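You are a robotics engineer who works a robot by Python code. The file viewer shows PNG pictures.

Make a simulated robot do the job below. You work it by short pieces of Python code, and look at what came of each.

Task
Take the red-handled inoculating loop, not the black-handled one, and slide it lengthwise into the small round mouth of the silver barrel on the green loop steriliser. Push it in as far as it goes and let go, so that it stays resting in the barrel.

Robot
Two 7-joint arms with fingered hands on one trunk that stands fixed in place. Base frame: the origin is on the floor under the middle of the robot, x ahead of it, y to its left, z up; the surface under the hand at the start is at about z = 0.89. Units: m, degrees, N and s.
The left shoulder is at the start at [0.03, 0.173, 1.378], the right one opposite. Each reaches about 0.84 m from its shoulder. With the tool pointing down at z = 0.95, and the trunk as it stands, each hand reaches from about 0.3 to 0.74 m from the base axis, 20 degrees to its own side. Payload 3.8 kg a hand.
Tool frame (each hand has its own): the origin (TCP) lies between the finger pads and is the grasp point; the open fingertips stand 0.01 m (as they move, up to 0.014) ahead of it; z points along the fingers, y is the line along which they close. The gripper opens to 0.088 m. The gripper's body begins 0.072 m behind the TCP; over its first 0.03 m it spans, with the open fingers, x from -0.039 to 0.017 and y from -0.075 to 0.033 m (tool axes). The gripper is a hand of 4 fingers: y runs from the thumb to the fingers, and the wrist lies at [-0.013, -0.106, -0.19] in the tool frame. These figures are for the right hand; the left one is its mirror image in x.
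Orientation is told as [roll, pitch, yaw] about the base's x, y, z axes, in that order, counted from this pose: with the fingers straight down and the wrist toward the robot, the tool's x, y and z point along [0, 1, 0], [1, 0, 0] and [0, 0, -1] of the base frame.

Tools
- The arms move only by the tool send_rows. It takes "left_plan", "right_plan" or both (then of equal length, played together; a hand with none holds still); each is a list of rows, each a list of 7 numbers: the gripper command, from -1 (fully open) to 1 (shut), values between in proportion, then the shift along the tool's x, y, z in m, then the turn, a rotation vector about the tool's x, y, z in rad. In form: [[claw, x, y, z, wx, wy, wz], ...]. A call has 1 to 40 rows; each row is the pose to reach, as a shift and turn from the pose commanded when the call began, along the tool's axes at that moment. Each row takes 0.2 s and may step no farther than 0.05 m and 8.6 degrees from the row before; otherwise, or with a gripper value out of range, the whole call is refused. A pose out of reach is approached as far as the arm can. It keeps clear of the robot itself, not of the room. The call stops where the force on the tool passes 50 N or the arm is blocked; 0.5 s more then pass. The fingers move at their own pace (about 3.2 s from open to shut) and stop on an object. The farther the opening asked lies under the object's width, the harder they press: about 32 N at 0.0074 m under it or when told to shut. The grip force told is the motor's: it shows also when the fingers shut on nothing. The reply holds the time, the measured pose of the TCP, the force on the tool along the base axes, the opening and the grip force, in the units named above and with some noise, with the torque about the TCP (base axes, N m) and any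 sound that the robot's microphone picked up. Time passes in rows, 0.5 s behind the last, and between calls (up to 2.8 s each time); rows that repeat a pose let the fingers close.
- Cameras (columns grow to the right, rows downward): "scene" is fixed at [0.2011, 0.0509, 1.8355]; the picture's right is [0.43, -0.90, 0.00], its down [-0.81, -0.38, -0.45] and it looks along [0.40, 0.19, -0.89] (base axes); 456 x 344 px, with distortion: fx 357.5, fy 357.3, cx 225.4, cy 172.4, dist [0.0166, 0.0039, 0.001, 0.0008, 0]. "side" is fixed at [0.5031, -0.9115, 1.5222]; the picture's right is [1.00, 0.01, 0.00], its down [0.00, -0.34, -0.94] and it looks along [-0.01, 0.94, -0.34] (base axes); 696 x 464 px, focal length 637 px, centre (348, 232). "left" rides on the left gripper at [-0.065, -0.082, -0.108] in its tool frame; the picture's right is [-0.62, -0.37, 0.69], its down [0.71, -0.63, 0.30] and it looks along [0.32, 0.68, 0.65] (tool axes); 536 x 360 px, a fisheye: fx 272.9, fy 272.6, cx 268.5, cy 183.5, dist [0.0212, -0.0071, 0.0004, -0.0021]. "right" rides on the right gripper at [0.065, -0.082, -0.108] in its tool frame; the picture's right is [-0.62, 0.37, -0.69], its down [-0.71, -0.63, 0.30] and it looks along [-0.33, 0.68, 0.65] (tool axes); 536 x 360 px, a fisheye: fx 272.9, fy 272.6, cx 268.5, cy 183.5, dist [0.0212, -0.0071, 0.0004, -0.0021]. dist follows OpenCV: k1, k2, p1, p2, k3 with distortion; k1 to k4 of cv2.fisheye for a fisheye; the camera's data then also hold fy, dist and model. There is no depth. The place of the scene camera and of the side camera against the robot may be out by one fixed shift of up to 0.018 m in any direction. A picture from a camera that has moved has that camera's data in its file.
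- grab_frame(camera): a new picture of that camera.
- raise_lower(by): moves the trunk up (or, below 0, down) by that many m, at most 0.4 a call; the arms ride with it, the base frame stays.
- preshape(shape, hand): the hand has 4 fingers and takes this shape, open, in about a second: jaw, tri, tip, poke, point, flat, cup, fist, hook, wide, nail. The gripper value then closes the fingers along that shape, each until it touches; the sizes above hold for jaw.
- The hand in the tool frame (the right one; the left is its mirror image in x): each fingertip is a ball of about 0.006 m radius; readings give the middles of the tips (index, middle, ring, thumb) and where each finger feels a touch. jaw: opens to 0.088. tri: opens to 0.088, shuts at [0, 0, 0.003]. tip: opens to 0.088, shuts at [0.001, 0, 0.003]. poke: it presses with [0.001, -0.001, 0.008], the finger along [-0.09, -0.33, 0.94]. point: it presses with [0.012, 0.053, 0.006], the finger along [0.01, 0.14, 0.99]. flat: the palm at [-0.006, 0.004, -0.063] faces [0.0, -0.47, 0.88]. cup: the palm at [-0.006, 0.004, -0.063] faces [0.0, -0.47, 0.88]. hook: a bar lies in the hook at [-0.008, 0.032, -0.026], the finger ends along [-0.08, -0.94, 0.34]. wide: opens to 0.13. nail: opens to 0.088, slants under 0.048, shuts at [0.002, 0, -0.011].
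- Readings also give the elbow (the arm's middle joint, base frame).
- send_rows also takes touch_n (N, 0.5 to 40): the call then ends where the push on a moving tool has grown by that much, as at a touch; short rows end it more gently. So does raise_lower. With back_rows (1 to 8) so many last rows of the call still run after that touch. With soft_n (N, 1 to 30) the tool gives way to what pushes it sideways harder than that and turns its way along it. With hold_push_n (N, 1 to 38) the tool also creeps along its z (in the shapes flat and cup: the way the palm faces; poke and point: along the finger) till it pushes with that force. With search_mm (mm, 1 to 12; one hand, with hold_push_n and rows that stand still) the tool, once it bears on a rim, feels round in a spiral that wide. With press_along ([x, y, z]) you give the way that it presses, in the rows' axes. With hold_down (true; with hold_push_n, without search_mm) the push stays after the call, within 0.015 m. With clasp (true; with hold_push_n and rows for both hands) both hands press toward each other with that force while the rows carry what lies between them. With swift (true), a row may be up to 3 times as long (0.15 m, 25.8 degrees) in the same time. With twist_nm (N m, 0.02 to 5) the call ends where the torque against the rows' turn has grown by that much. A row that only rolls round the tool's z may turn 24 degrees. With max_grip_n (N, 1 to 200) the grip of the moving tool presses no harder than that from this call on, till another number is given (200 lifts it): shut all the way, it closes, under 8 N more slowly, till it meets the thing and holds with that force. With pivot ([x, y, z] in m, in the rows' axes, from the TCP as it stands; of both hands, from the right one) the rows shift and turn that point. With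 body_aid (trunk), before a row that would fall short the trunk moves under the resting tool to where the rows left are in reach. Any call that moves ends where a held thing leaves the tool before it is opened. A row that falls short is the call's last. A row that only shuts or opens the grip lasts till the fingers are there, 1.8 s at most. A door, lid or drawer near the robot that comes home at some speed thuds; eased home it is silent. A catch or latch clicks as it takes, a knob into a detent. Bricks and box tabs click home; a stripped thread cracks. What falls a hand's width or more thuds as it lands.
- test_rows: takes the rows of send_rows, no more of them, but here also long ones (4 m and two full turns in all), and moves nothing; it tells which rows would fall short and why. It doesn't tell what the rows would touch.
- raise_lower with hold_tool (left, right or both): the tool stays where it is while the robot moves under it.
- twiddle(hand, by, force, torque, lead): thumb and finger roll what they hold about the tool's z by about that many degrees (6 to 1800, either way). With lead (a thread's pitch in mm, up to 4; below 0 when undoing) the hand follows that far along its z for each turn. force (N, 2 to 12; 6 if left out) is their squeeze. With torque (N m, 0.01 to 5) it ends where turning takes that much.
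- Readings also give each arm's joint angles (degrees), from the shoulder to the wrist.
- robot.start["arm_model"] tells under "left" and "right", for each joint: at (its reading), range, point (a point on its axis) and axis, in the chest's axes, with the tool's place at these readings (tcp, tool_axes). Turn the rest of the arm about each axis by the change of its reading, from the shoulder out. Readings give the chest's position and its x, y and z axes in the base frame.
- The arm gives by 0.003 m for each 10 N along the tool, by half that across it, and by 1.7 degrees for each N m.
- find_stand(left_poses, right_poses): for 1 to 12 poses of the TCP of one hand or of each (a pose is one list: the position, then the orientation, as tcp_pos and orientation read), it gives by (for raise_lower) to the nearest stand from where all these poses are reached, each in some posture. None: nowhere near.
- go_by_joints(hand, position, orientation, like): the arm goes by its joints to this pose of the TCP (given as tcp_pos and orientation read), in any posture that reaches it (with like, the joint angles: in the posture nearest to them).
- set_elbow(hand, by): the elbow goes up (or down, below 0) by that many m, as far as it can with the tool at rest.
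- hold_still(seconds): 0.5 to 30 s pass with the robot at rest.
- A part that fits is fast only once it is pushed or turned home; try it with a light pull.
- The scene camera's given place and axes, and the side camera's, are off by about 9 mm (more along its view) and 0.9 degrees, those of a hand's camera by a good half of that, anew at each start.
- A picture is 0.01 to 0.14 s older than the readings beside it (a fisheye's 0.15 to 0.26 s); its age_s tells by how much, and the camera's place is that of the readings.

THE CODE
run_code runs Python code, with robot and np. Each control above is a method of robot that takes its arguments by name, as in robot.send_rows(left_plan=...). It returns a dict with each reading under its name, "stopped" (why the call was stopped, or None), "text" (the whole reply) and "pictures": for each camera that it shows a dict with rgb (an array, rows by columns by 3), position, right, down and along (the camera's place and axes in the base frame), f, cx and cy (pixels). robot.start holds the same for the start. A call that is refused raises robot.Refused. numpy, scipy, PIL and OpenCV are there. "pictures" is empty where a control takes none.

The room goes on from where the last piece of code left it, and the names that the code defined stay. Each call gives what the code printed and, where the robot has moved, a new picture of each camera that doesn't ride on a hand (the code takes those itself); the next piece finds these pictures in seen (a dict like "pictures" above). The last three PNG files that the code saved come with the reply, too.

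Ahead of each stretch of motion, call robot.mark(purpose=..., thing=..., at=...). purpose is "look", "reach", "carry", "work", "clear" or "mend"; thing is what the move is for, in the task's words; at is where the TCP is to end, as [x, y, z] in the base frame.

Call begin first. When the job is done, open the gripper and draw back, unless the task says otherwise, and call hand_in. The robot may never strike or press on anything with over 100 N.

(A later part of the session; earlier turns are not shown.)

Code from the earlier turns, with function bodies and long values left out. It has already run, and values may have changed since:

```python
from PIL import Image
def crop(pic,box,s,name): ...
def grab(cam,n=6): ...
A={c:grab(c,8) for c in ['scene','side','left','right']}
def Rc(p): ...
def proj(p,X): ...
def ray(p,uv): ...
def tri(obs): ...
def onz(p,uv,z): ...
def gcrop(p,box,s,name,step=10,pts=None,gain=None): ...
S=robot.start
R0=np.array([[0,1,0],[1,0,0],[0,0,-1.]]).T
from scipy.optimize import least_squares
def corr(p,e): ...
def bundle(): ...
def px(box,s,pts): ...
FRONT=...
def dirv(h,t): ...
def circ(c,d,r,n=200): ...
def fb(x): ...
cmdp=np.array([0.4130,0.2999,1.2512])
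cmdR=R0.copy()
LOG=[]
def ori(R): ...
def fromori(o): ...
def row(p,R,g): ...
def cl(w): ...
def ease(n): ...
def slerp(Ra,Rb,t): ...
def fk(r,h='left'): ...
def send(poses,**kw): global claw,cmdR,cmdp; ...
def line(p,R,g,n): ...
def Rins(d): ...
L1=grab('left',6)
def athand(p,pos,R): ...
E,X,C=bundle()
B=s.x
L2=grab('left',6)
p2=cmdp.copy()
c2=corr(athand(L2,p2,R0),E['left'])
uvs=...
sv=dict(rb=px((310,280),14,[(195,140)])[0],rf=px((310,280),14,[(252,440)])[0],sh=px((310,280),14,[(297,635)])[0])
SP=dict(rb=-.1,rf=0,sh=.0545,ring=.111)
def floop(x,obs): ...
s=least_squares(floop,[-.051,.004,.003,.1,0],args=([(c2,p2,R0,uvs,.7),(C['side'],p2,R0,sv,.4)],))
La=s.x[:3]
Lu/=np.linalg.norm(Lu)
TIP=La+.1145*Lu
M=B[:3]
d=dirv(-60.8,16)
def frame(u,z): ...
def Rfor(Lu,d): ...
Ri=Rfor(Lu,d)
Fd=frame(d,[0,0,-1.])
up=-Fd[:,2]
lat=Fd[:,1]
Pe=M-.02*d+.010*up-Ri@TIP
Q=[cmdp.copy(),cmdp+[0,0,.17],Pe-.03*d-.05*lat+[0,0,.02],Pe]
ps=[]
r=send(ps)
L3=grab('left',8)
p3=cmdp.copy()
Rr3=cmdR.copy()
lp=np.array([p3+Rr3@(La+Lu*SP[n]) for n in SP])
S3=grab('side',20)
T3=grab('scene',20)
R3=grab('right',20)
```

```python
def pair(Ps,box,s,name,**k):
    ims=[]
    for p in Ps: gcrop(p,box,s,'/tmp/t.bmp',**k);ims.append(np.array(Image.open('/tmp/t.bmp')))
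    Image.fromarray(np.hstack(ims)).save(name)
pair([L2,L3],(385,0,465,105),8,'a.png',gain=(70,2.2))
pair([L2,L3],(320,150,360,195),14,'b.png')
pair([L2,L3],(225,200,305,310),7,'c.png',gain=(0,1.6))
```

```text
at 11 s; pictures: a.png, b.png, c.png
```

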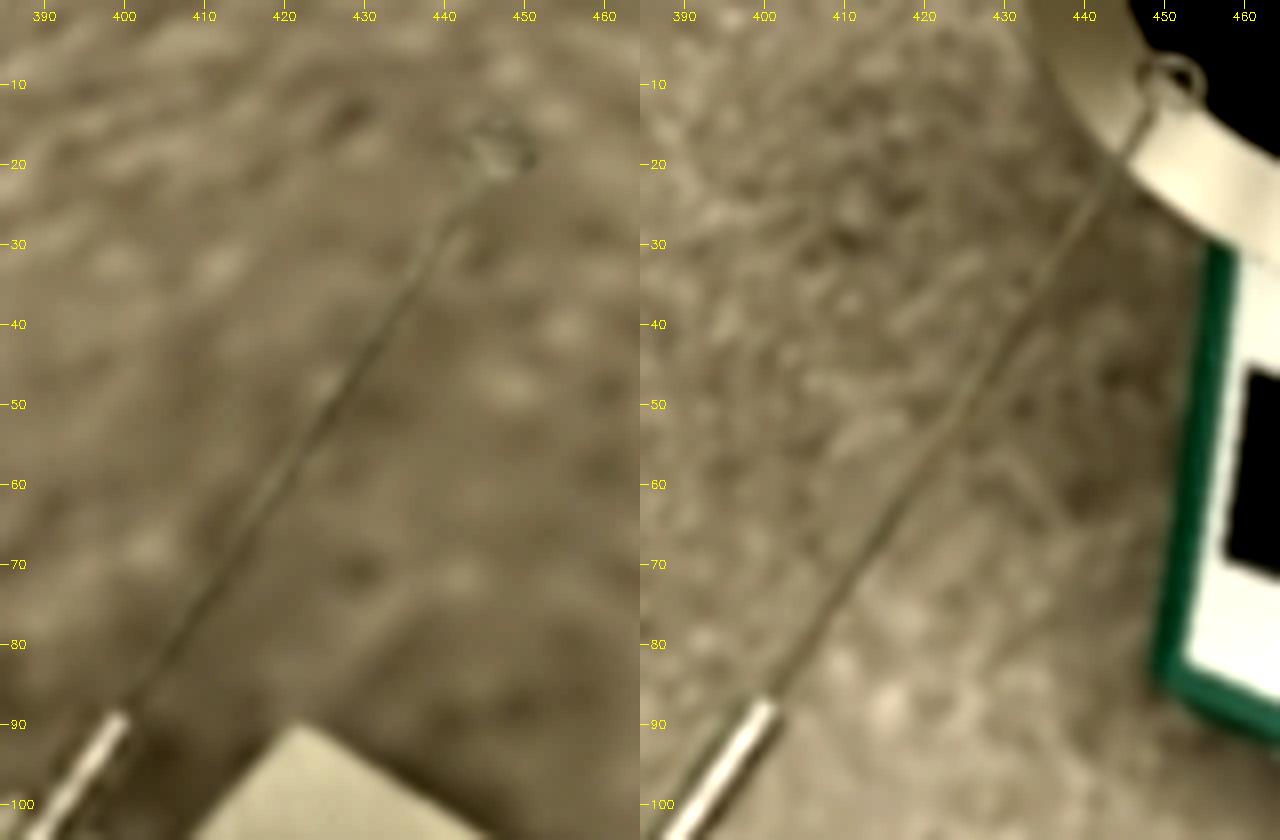

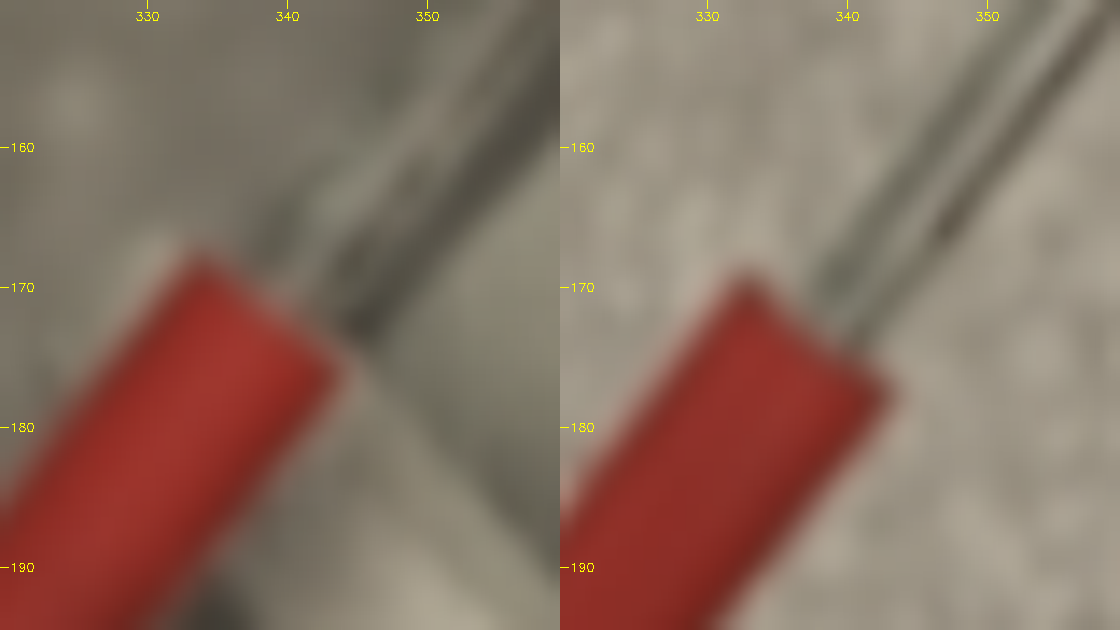

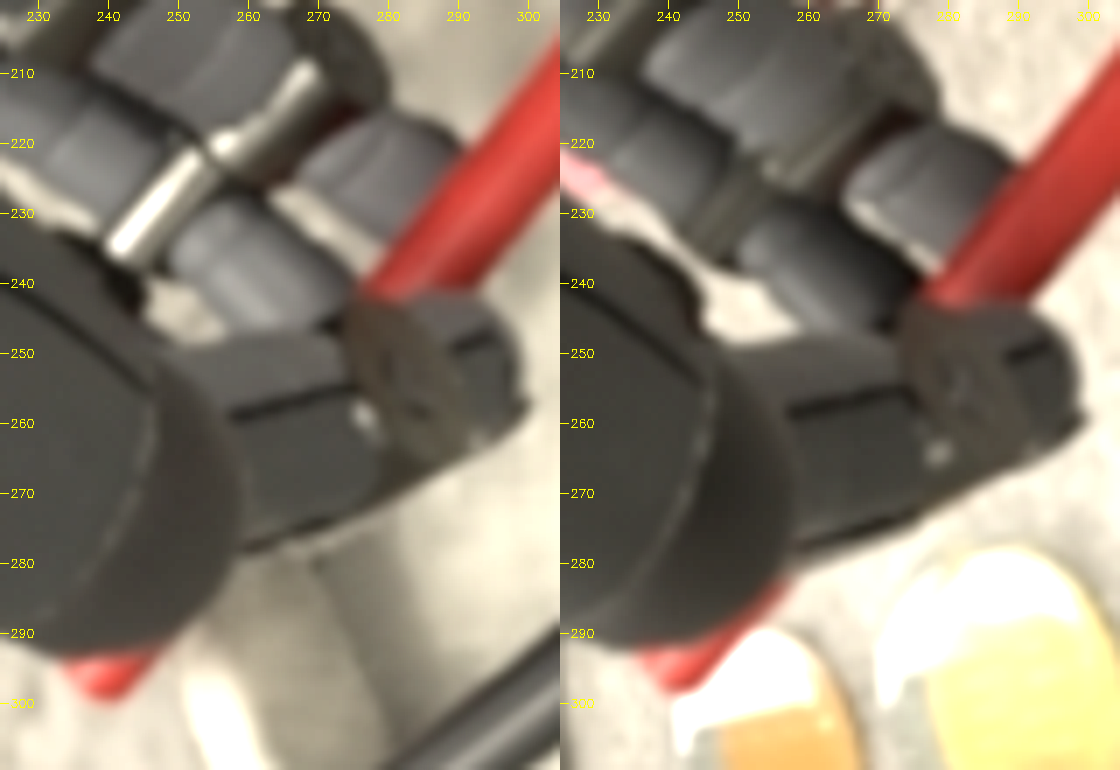

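```python
uv3=dict(rb=(238.8,295.3),rf=px((320,150),14,[(823-560,323)])[0],sh=px((385,0),8,[(771-640,701)])[0],ring=px((385,0),8,[(1173-640,82)])[0])
sv3=dict(zip(['rb','rf','sh'],px((385,165),11,[(54,127),(312,366),(468,511)])));sv3['ring']=px((385,165),11,[(617,650)])[0]
rv3=dict(ring=px((5,0),14,[(364,266)])[0])
Rm3=fk(LOG[-1][2])[1];U,_,Vt=np.linalg.svd(Rm3);Rm3=U@Vt
c3=corr(athand(L3,p3,Rm3),E['left'])
def rel(P_): return np.array([(P_-M)@a for a in (d,lat,up)])
Xr,e=tri([(c3,uv3['ring']),(C['side'],sv3['ring']),(C['R0'],rv3['ring'])]);print(rel(Xr),e,Rm3.T@(Xr-p3))
for n in ['rb','rf','sh','ring']:
    Xr,e=tri([(c3,uv3[n]),(C['side'],sv3[n])]);print(n,rel(Xr),e,Rm3.T@(Xr-p3))
for ob in ([(c3,p3,Rm3,uv3,.7)],[(c3,p3,Rm3,uv3,.7),(C['side'],p3,Rm3,sv3,.5),(C['R0'],p3,Rm3,rv3,.5)]):
    s=least_squares(floop,[-.051,.004,.003,.1,0],args=(ob,));print(s.x,np.round(s.fun,1))
print('pfl',proj(c3,X['pfl']),px((385,0),8,[(543,662)]))
print(R3['position'],S['chest position'],r['chest position'])
pts=np.r_[circ(M,d,B[5],60),circ(M,d,.0145,40)]
gcrop(L3,(425,0,520,50),11,'a.png',pts=proj(c3,pts))
gcrop(L3,(425,0,520,50),11,'b.png',gain=(10,9))
gcrop(L1,(105,20,160,70),16,'c.png',pts=proj(C['L1'],pts))
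```

```text
[-0.0242 -0.0069  0.0199] [array([-0.6, -0.8]), array([0.2, 0. ]), array([-0.6,  0.4])] [-0.1613  0.0121 -0.0063]
rb [-0.2343  0.0006  0.0088] [array([-0. , -0.1]), array([-0.,  0.])] [ 0.0481 -0.0073  0.0034]
rf [-0.1358 -0.0006  0.0114] [array([-0.5, -0.6]), array([-0.2,  0.1])] [-0.0498  0.004   0.0014]
sh [-0.0796 -0.0022  0.0136] [array([-0.9, -0.9]), array([-0.3,  0.2])] [-0.1057  0.0096 -0.0003]
ring [-0.0245 -0.0072  0.0197] [array([-0.2, -0.2]), array([-0.1,  0. ])] [-0.161   0.0117 -0.0061]
[-0.0502  0.0018 -0.0007  0.0846 -0.0522] [-0.  -0.   0.3  0.1 -0.4 -0.1  0.2  0.1]
[-0.0506  0.0023 -0.0003  0.0909 -0.0469] [ 0.3 -0.3  0.8 -1.2 -0.7 -0.8 -1.1  0.6  0.   0.4 -1.2 -0.6 -2.5 -1.9  0.3  0.5 -1.6  1.1]
pfl [[451.953   81.9167]] [(452.375, 82.25)]
[0.5089 0.018  1.3705] [0.0, -0.0001, 1.3769] [-0.0011, -0.0001, 1.3794]
at 11 s; pictures: a.png, b.png, c.png
```

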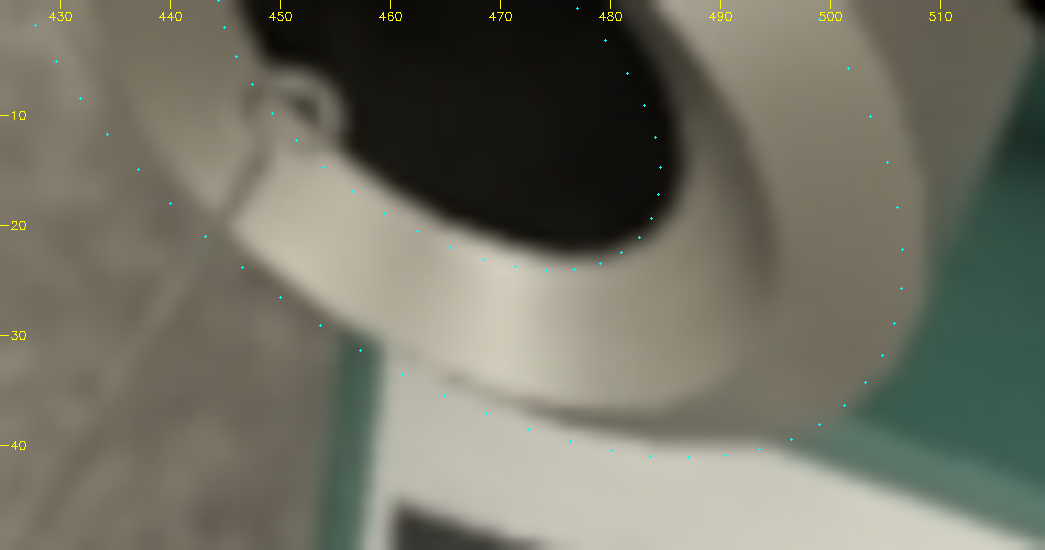

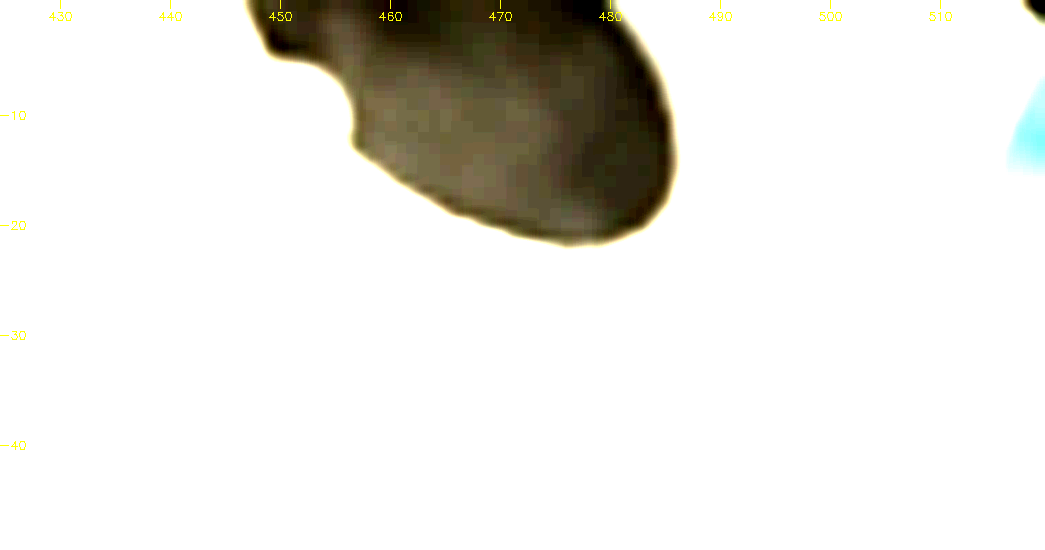

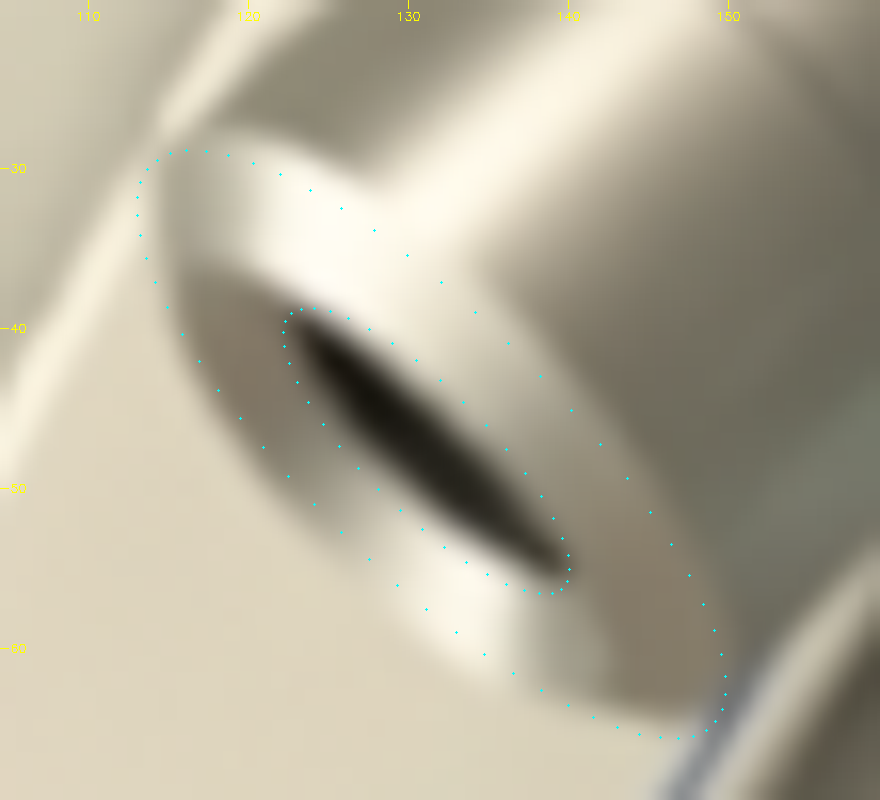

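```python
C['L3']=c3
b3=(425,0)
FRONT['L3']=px(b3,11,[(860,5),(893,75),(917,160),(927,240),(918,320),(885,385),(830,425),(750,440),(670,438),(580,425)])
FRONT['L1']=px((105,20),16,[(235,127),(320,152),(500,293),(590,400),(680,530),(730,640),(720,700),(670,720),(158,180)])
RIDGE={'L3':px(b3,11,[(658,4),(712,68),(757,150),(779,240),(765,330),(715,390),(640,411),(530,400),(450,375),(330,305),(235,228)]),'L1':px((105,20),16,[(215,268),(280,297),(400,375),(500,470),(570,552),(610,650),(235,440),(310,545)])}
DARK={'L3':px(b3,11,[(240,3),(262,52),(380,183),(440,220),(510,246),(575,254),(640,235),(678,190),(682,130),(662,65),(625,4)]),'L1':px((105,20),16,[(330,400),(400,480),(490,548)])}
def fb2(x):
    res=list(fb(x[:8]));M=x[:3];d=dirv(x[3],x[4])
    for D,c,rr in((RIDGE,M+x[8]*d,x[9]),(DARK,M+x[7]*d,x[10])):
        for v in D:
            q=proj(C[v],circ(c,d,rr,3000))
            for uv in D[v]:res.append(np.min(np.linalg.norm(q-uv,axis=1))/.5)
    res.append((x[3]+60.4)/.4)
    return np.array(res)
for k in ('R0','scene','L0'):FRONT.pop(k,None)
s=least_squares(fb2,np.r_[B,-.004,.023,.0145],x_scale=[.001]*3+[1,1]+[.001]*6,loss='soft_l1',diff_step=1e-5);B2=s.x;print(B2,s.cost,rel(B2[:3]));print(np.round(s.fun,1))
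M2=B2[:3];d2=dirv(B2[3],B2[4]);H=M2+B2[7]*d2
pts=np.r_[circ(M2,d2,B2[5],60),circ(H,d2,B2[10],40),circ(M2+B2[8]*d2,d2,B2[9],40),circ(H,d2,.007,20)]
gcrop(L3,(425,0,520,50),11,'a.png',pts=proj(c3,pts),gain=(5,2))
```

```text
[  0.6942   0.2587   1.0543 -60.5851  16.3673   0.0299   0.1403  -0.      -0.0056   0.0225   0.0147] 22.989663159985465 [ 0.0014 -0.0011  0.0008]
[-1.2 -0.7 -0.6 -0.2  0.5 -1.8 -1.  -0.1  0.6  1.1  1.4 -0.5 -0.4 -0.1  0.3  0.2 -0.3 -0.1 -0.1  0.   0.1  0.1  0.4  0.8  1.5  0.1 -0.7 -0.9 -0.9
  0.3  0.3  0.8 -0.   0.8  1.  -0.7 -1.8 -1.8 -0.4 -0.1  0.1  0.1  1.   1.1  0.6  0.7  1.3  0.2  1.1  1.5  1.   0.   0.7  0.1  0.   0.8  0.3  0.
  0.8  0.2  0.3  0.1  0.2  0.2  0.2  0.5  0.1  0.5  0.7  0.3  0.4  0.1  1.   0.9  0.4  0.3  0.2  0.4  1.1  1.   0.1  0.5  0.1  1.1  0.3  1.   0.6
  0.1  0.3  0.3  0.   0.2  0.5  0.2  0.1  0.2  0.6  0.7  1.6  1.9  0.8  0.1  0.9  0.7  0.8  0.7  0.3  0.   0.4  0.4  0.1  0.1  0.7  0.4  0.2  0.3
  0.9  0.   0.1  0.3 -0.5]
at 11 s; pictures: a.png
```

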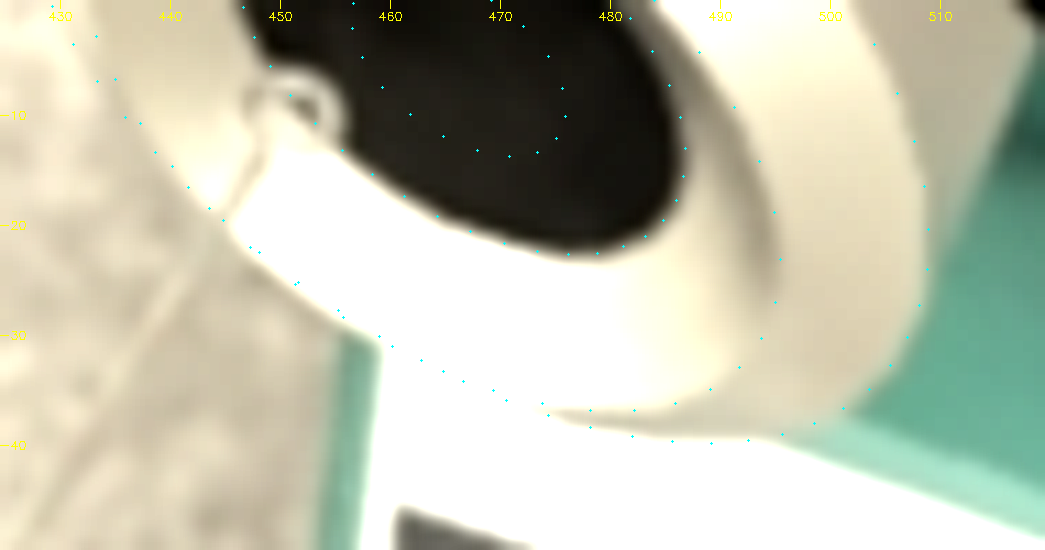

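```python
M=H.copy();d=d2.copy();Fd=frame(d,[0,0,-1.]);up=-Fd[:,2];lat=Fd[:,1]
La=np.array([-.0504,.0020,-.0005]);Lu=np.array([-1,.087,-.051]);Lu/=np.linalg.norm(Lu);TIP=La+.1145*Lu
Ri=Rfor(Lu,d);print(TIP,ori(Ri))
Pe=M-.006*d-Ri@TIP
robot.mark(purpose='carry',thing='red-handled inoculating loop',at=Pe.tolist())
r=send(line(Pe,Ri,1.0,7))
def look():
    L=grab('left',10);Rm=fk(LOG[-1][2])[1];U,_,Vt=np.linalg.svd(Rm);Rm=U@Vt
    return L,corr(athand(L,cmdp,Rm),E['left']),cmdp.copy(),Rm
L4,c4,p4,Rm4=look();R4=grab('right',12)
gcrop(L4,(0,0,536,360),2,'a.png',step=50,pts=list(uv3.values()))
gcrop(L4,(385,0,515,105),8,'b.png',pts=np.r_[list(uv3.values()),proj(c4,np.r_[[M],circ(M,d,.0147,30)])],gain=(0,1.5))
gcrop(R4,(5,0,65,60),14,'c.png',pts=proj(C['R0'],[M-k*d for k in (.0095,.02,.03,.04,.05)]),gain=(80,2.5))
```

```text
[-0.1643  0.0119 -0.0063] [19.2087  1.6396 24.7202]
clock: 13.0
left_tcp_pos: [0.6153, 0.402, 1.105]
left_orientation: [19.0, 1.8, 24.6]
left_ft_force: [-0.4, 0.1, 0.9]
left_torque: [0.01, -0.04, 0.0]
left_width: 0.0026
left_grip_force: 10.2
left_shape: jaw
left_fingertips: [[-0.0037, 0.006, 0.0039], [0.0093, 0.0055, 0.0027], [0.0241, 0.003, -0.0003], [0.0007, -0.0095, 0.0019]]
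left_touch: [[-0.005, 0.0031, 0.0041], [0.0088, 0.0022, 0.0041], [0.0231, 0.0001, 0.0028], [0.0012, -0.0058, 0.0026]]
left_joint angles: [-12.7, 75.7, -61.4, 72.8, 39.1, 14.3, -15.8]
left_elbow: [0.348, 0.1569, 1.4514]
left joints allow a turn about the tool's z of: [70.0, -60.0]
trunk travel left (down, up): [-0.385, 0.205]
chest position: [-0.0011, -0.0, 1.3794]
chest axes: [[1.0, 0.0, -0.0004], [0.0, 1.0, -0.0002], [0.0004, 0.0002, 1.0]]
cmd [0.616  0.4022 1.1044] [19.2087  1.6396 24.7202] fk [0.6142 0.4011 1.1056] [18.9998  1.7654 24.6254]
at 13 s; pictures: scene, side, a.png, b.png, c.png
```

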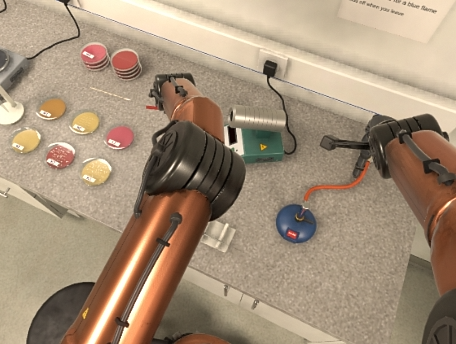

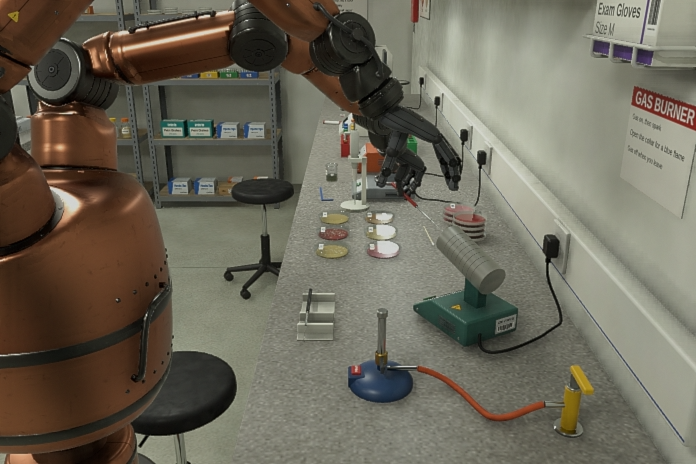

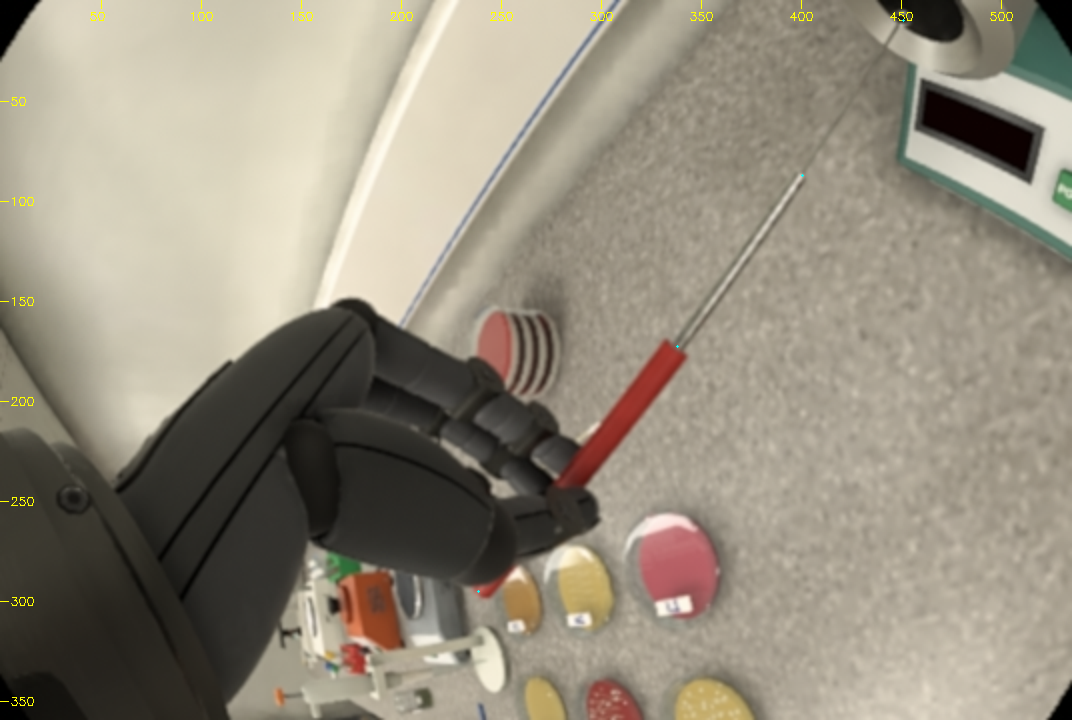

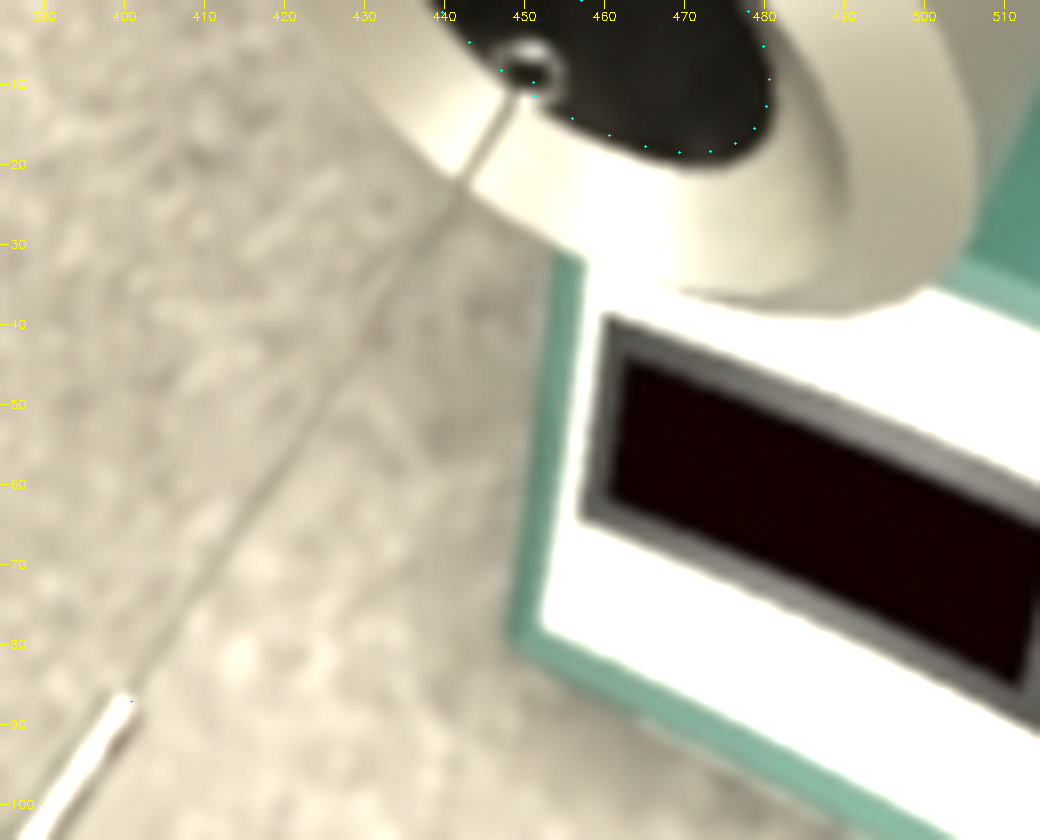

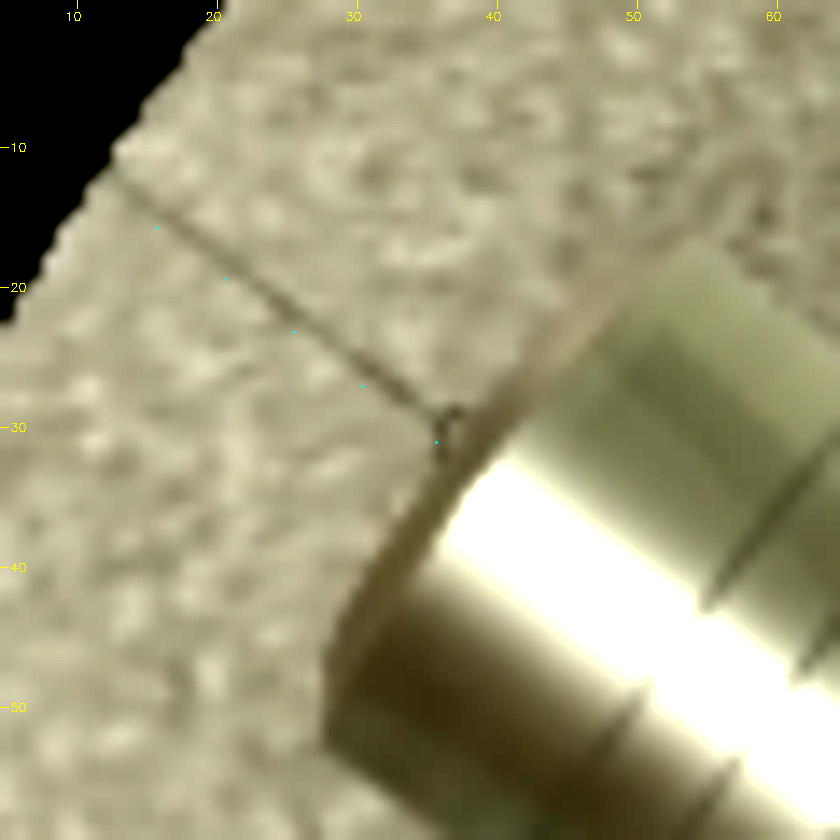

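```python
Xr,e=tri([(c4,(450.3,8.4)),(C['R0'],(37.2,30.4))]);print(rel(Xr),e)
off=-.0018*up-.0003*lat
st=cmdp.copy()
ds=np.cumsum([.002,.004]+[.005]*15+[.003,.002])
ps=[(st+k*d+off*min(1,k/.006),Ri,1.0) for k in ds]
t=robot.test_rows(left_plan=[row(*q) for q in ps]+[row(st+off+k*d,Ri,1.0) for k in (.1,.12,.145)]);print(t['text'])
if 'every row is in reach' in t['text'] and np.linalg.norm(rel(Xr)[1:])<.005:
    robot.mark(purpose='work',thing='red-handled loop into the steriliser barrel',at=(st+.135*d).tolist())
    r=send(ps,touch_n=2.0)
    L5,c5,p5,Rm5=look();R5=grab('right',8)
    print(r['stopped'],rel(cmdp+cmdR@TIP))
    gcrop(L5,(0,0,536,360),2,'a.png',step=50,pts=list(uv3.values()))
    gcrop(L5,(310,40,470,200),6,'b.png',pts=np.r_[list(uv3.values()),proj(c5,np.r_[[M],circ(M,d,.0147,30)])],gain=(0,1.5))
    gcrop(R5,(0,0,170,165),6,'c.png',pts=proj(C['R0'],[M-k*d for k in (.0095,.02,.03,.04,.05)]))
```

```text
[-0.0083  0.0012  0.0007] [array([-1. , -0.7]), array([-0.3,  0.4])]
every row is in reach
left fingertips at the last pose, as now bent (base frame): [[0.69, 0.281, 1.057], [0.686, 0.292, 1.062], [0.677, 0.303, 1.07], [0.675, 0.278, 1.06]]
clock: 17.1
left_tcp_pos: [0.6553, 0.3311, 1.0782]
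left_orientation: [19.0, 1.8, 24.6]
left_ft_force: [-0.7, -0.7, -0.2]
left_torque: [0.01, 0.0, -0.01]
left_width: 0.0036
left_grip_force: 9.6
left_shape: jaw
left_fingertips: [[-0.0051, 0.0059, 0.0026], [0.0093, 0.0055, 0.0027], [0.023, 0.0023, 0.0], [-0.0001, -0.0086, 0.0024]]
left_touch: [[-0.0049, 0.0029, 0.003], [0.0091, 0.0022, 0.004], [0.0223, 0.0002, 0.0025], [-0.0005, -0.0054, 0.0029]]
left_joint angles: [-17.1, 89.1, -71.3, 60.9, 42.4, 24.3, -1.7]
left_elbow: [0.3464, 0.1104, 1.393]
left joints allow a turn about the tool's z of: [60.0, -40.0]
trunk travel left (down, up): [-0.385, 0.205]
chest position: [0.0003, -0.0002, 1.3786]
chest axes: [[1.0, 0.0, -0.0004], [0.0, 1.0, 0.0], [0.0004, 0.0, 1.0]]
cmd [0.656  0.3306 1.0785] [19.2087  1.6396 24.7202] fk [0.6547 0.3311 1.0796] [19.0397  1.8206 24.7735]
None [ 0.08   -0.0003 -0.0018]
at 17 s; pictures: scene, side, a.png, b.png, c.png
```

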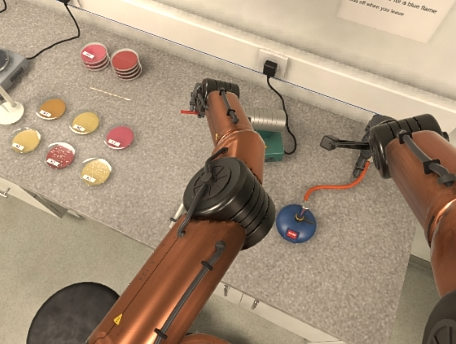

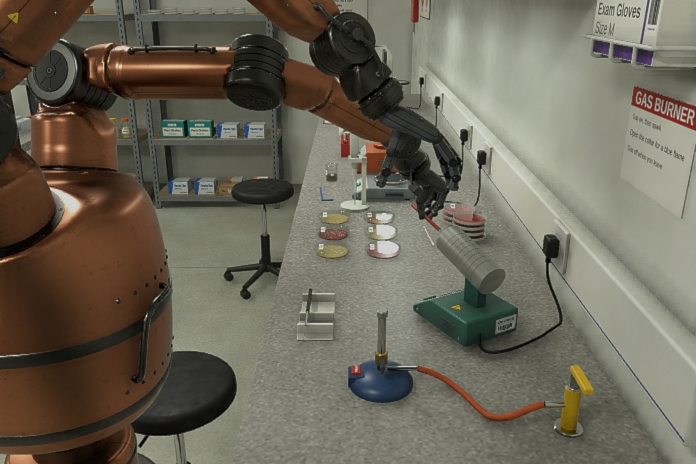

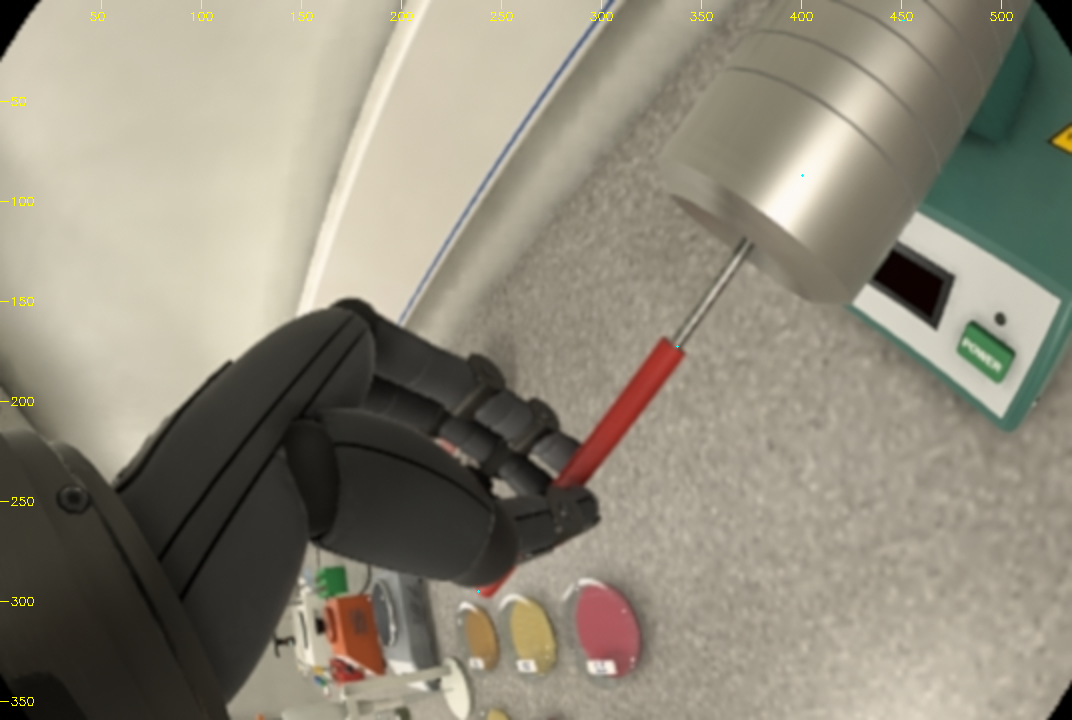

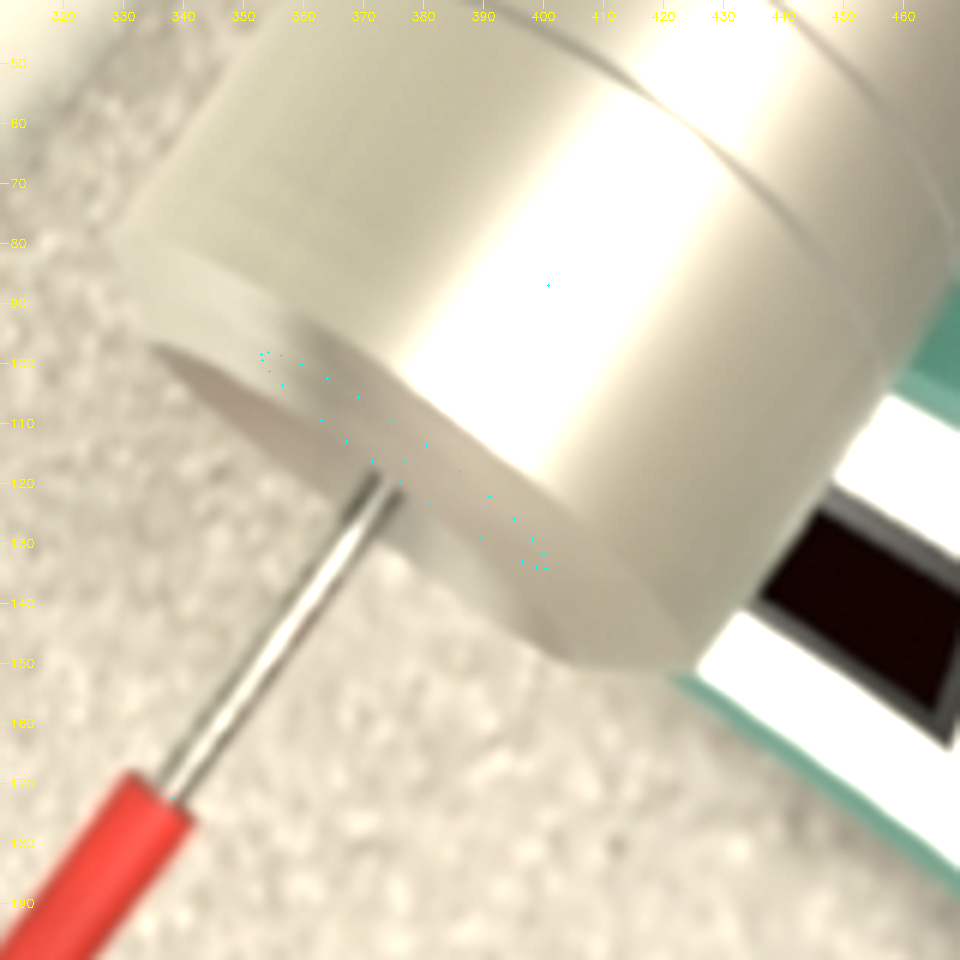

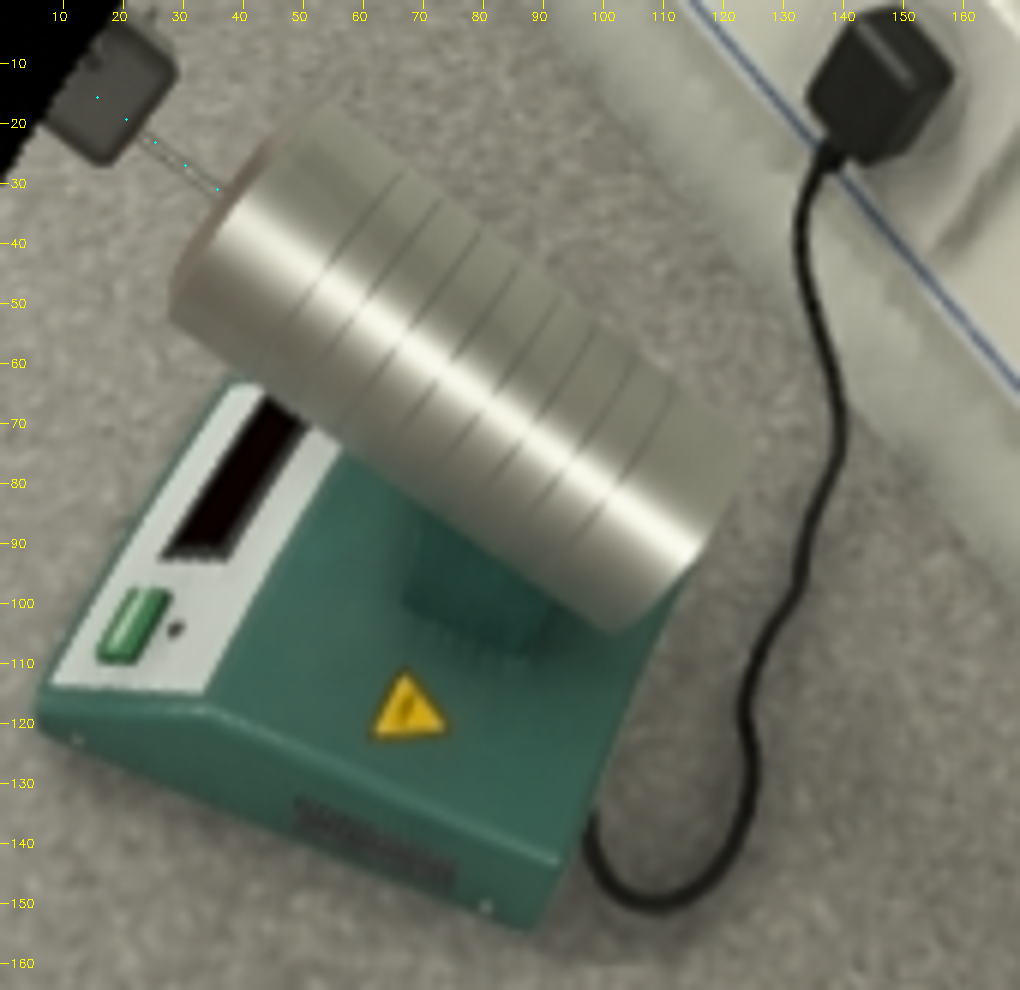

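```python
st=cmdp.copy()
ps=[(st+k*d,Ri,1.0) for k in np.arange(1,35)*.0017]
robot.mark(purpose='work',thing='red-handled loop into the steriliser barrel, as far as it goes',at=ps[-1][0].tolist())
r=send(ps,touch_n=2.0)
L6,c6,p6,Rm6=look();R6=grab('right',8);S6=grab('side',8)
print(r['stopped'],rel(cmdp+cmdR@TIP),rel(fk(r)[0]+Rm6@TIP),[np.dot(r['left_ft_force'],a) for a in (d,lat,up)])
gcrop(L6,(0,0,536,360),2,'a.png',step=50,pts=list(uv3.values()))
gcrop(L6,(220,120,420,320),5,'b.png',pts=np.r_[list(uv3.values()),proj(c6,np.r_[[M],circ(M,d,.0147,30)])],gain=(0,1.3))
pair([A['side'],S6],(400,195,530,355),5,'c.png')
```

```text
clock: 23.9
left_tcp_pos: [0.6801, 0.2904, 1.0648]
left_orientation: [19.0, 1.8, 24.6]
left_ft_force: [-1.4, 1.2, -0.8]
left_torque: [0.01, 0.0, 0.03]
left_width: 0.0027
left_grip_force: 10.2
left_shape: jaw
left_fingertips: [[-0.0066, 0.0069, 0.0025], [0.0101, 0.0064, 0.0042], [0.023, 0.0023, 0.0], [0.0, -0.0098, 0.0021]]
left_touch: [[-0.0056, 0.003, 0.0031], [0.0093, 0.0019, 0.0044], [0.0224, 0.0003, 0.0028], [-0.0004, -0.0043, 0.0037]]
left_joint angles: [-16.3, 95.6, -76.6, 49.2, 40.3, 31.7, 9.7]
left_elbow: [0.3475, 0.1029, 1.3587]
left joints allow a turn about the tool's z of: [50.0, -30.0]
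trunk travel left (down, up): [-0.385, 0.205]
chest position: [0.0001, -0.0001, 1.3786]
chest axes: [[1.0, -0.0001, -0.0002], [0.0001, 1.0, -0.0002], [0.0002, 0.0002, 1.0]]
stopped in row 31 (left hand): the force on the tool changed by as much as was asked; the commanded pose now lies on the row's line, as far along as the tool got
cmd [0.6801 0.2904 1.0648] [19.   1.8 24.6] fk [0.6789 0.2903 1.0664] [18.9979  1.7874 24.7397]
stopped in row 31 (left hand): the force on the tool changed by as much as was asked; the commanded pose now lies on the row's line, as far along as the tool got [ 0.1288  0.0004 -0.0011] [ 0.1278 -0.0003  0.0002] [np.float64(-1.437224650064841), np.float64(-0.630163572802212), np.float64(-1.2558977572872514)]
at 24 s; pictures: scene, side, a.png, b.png, c.png
```

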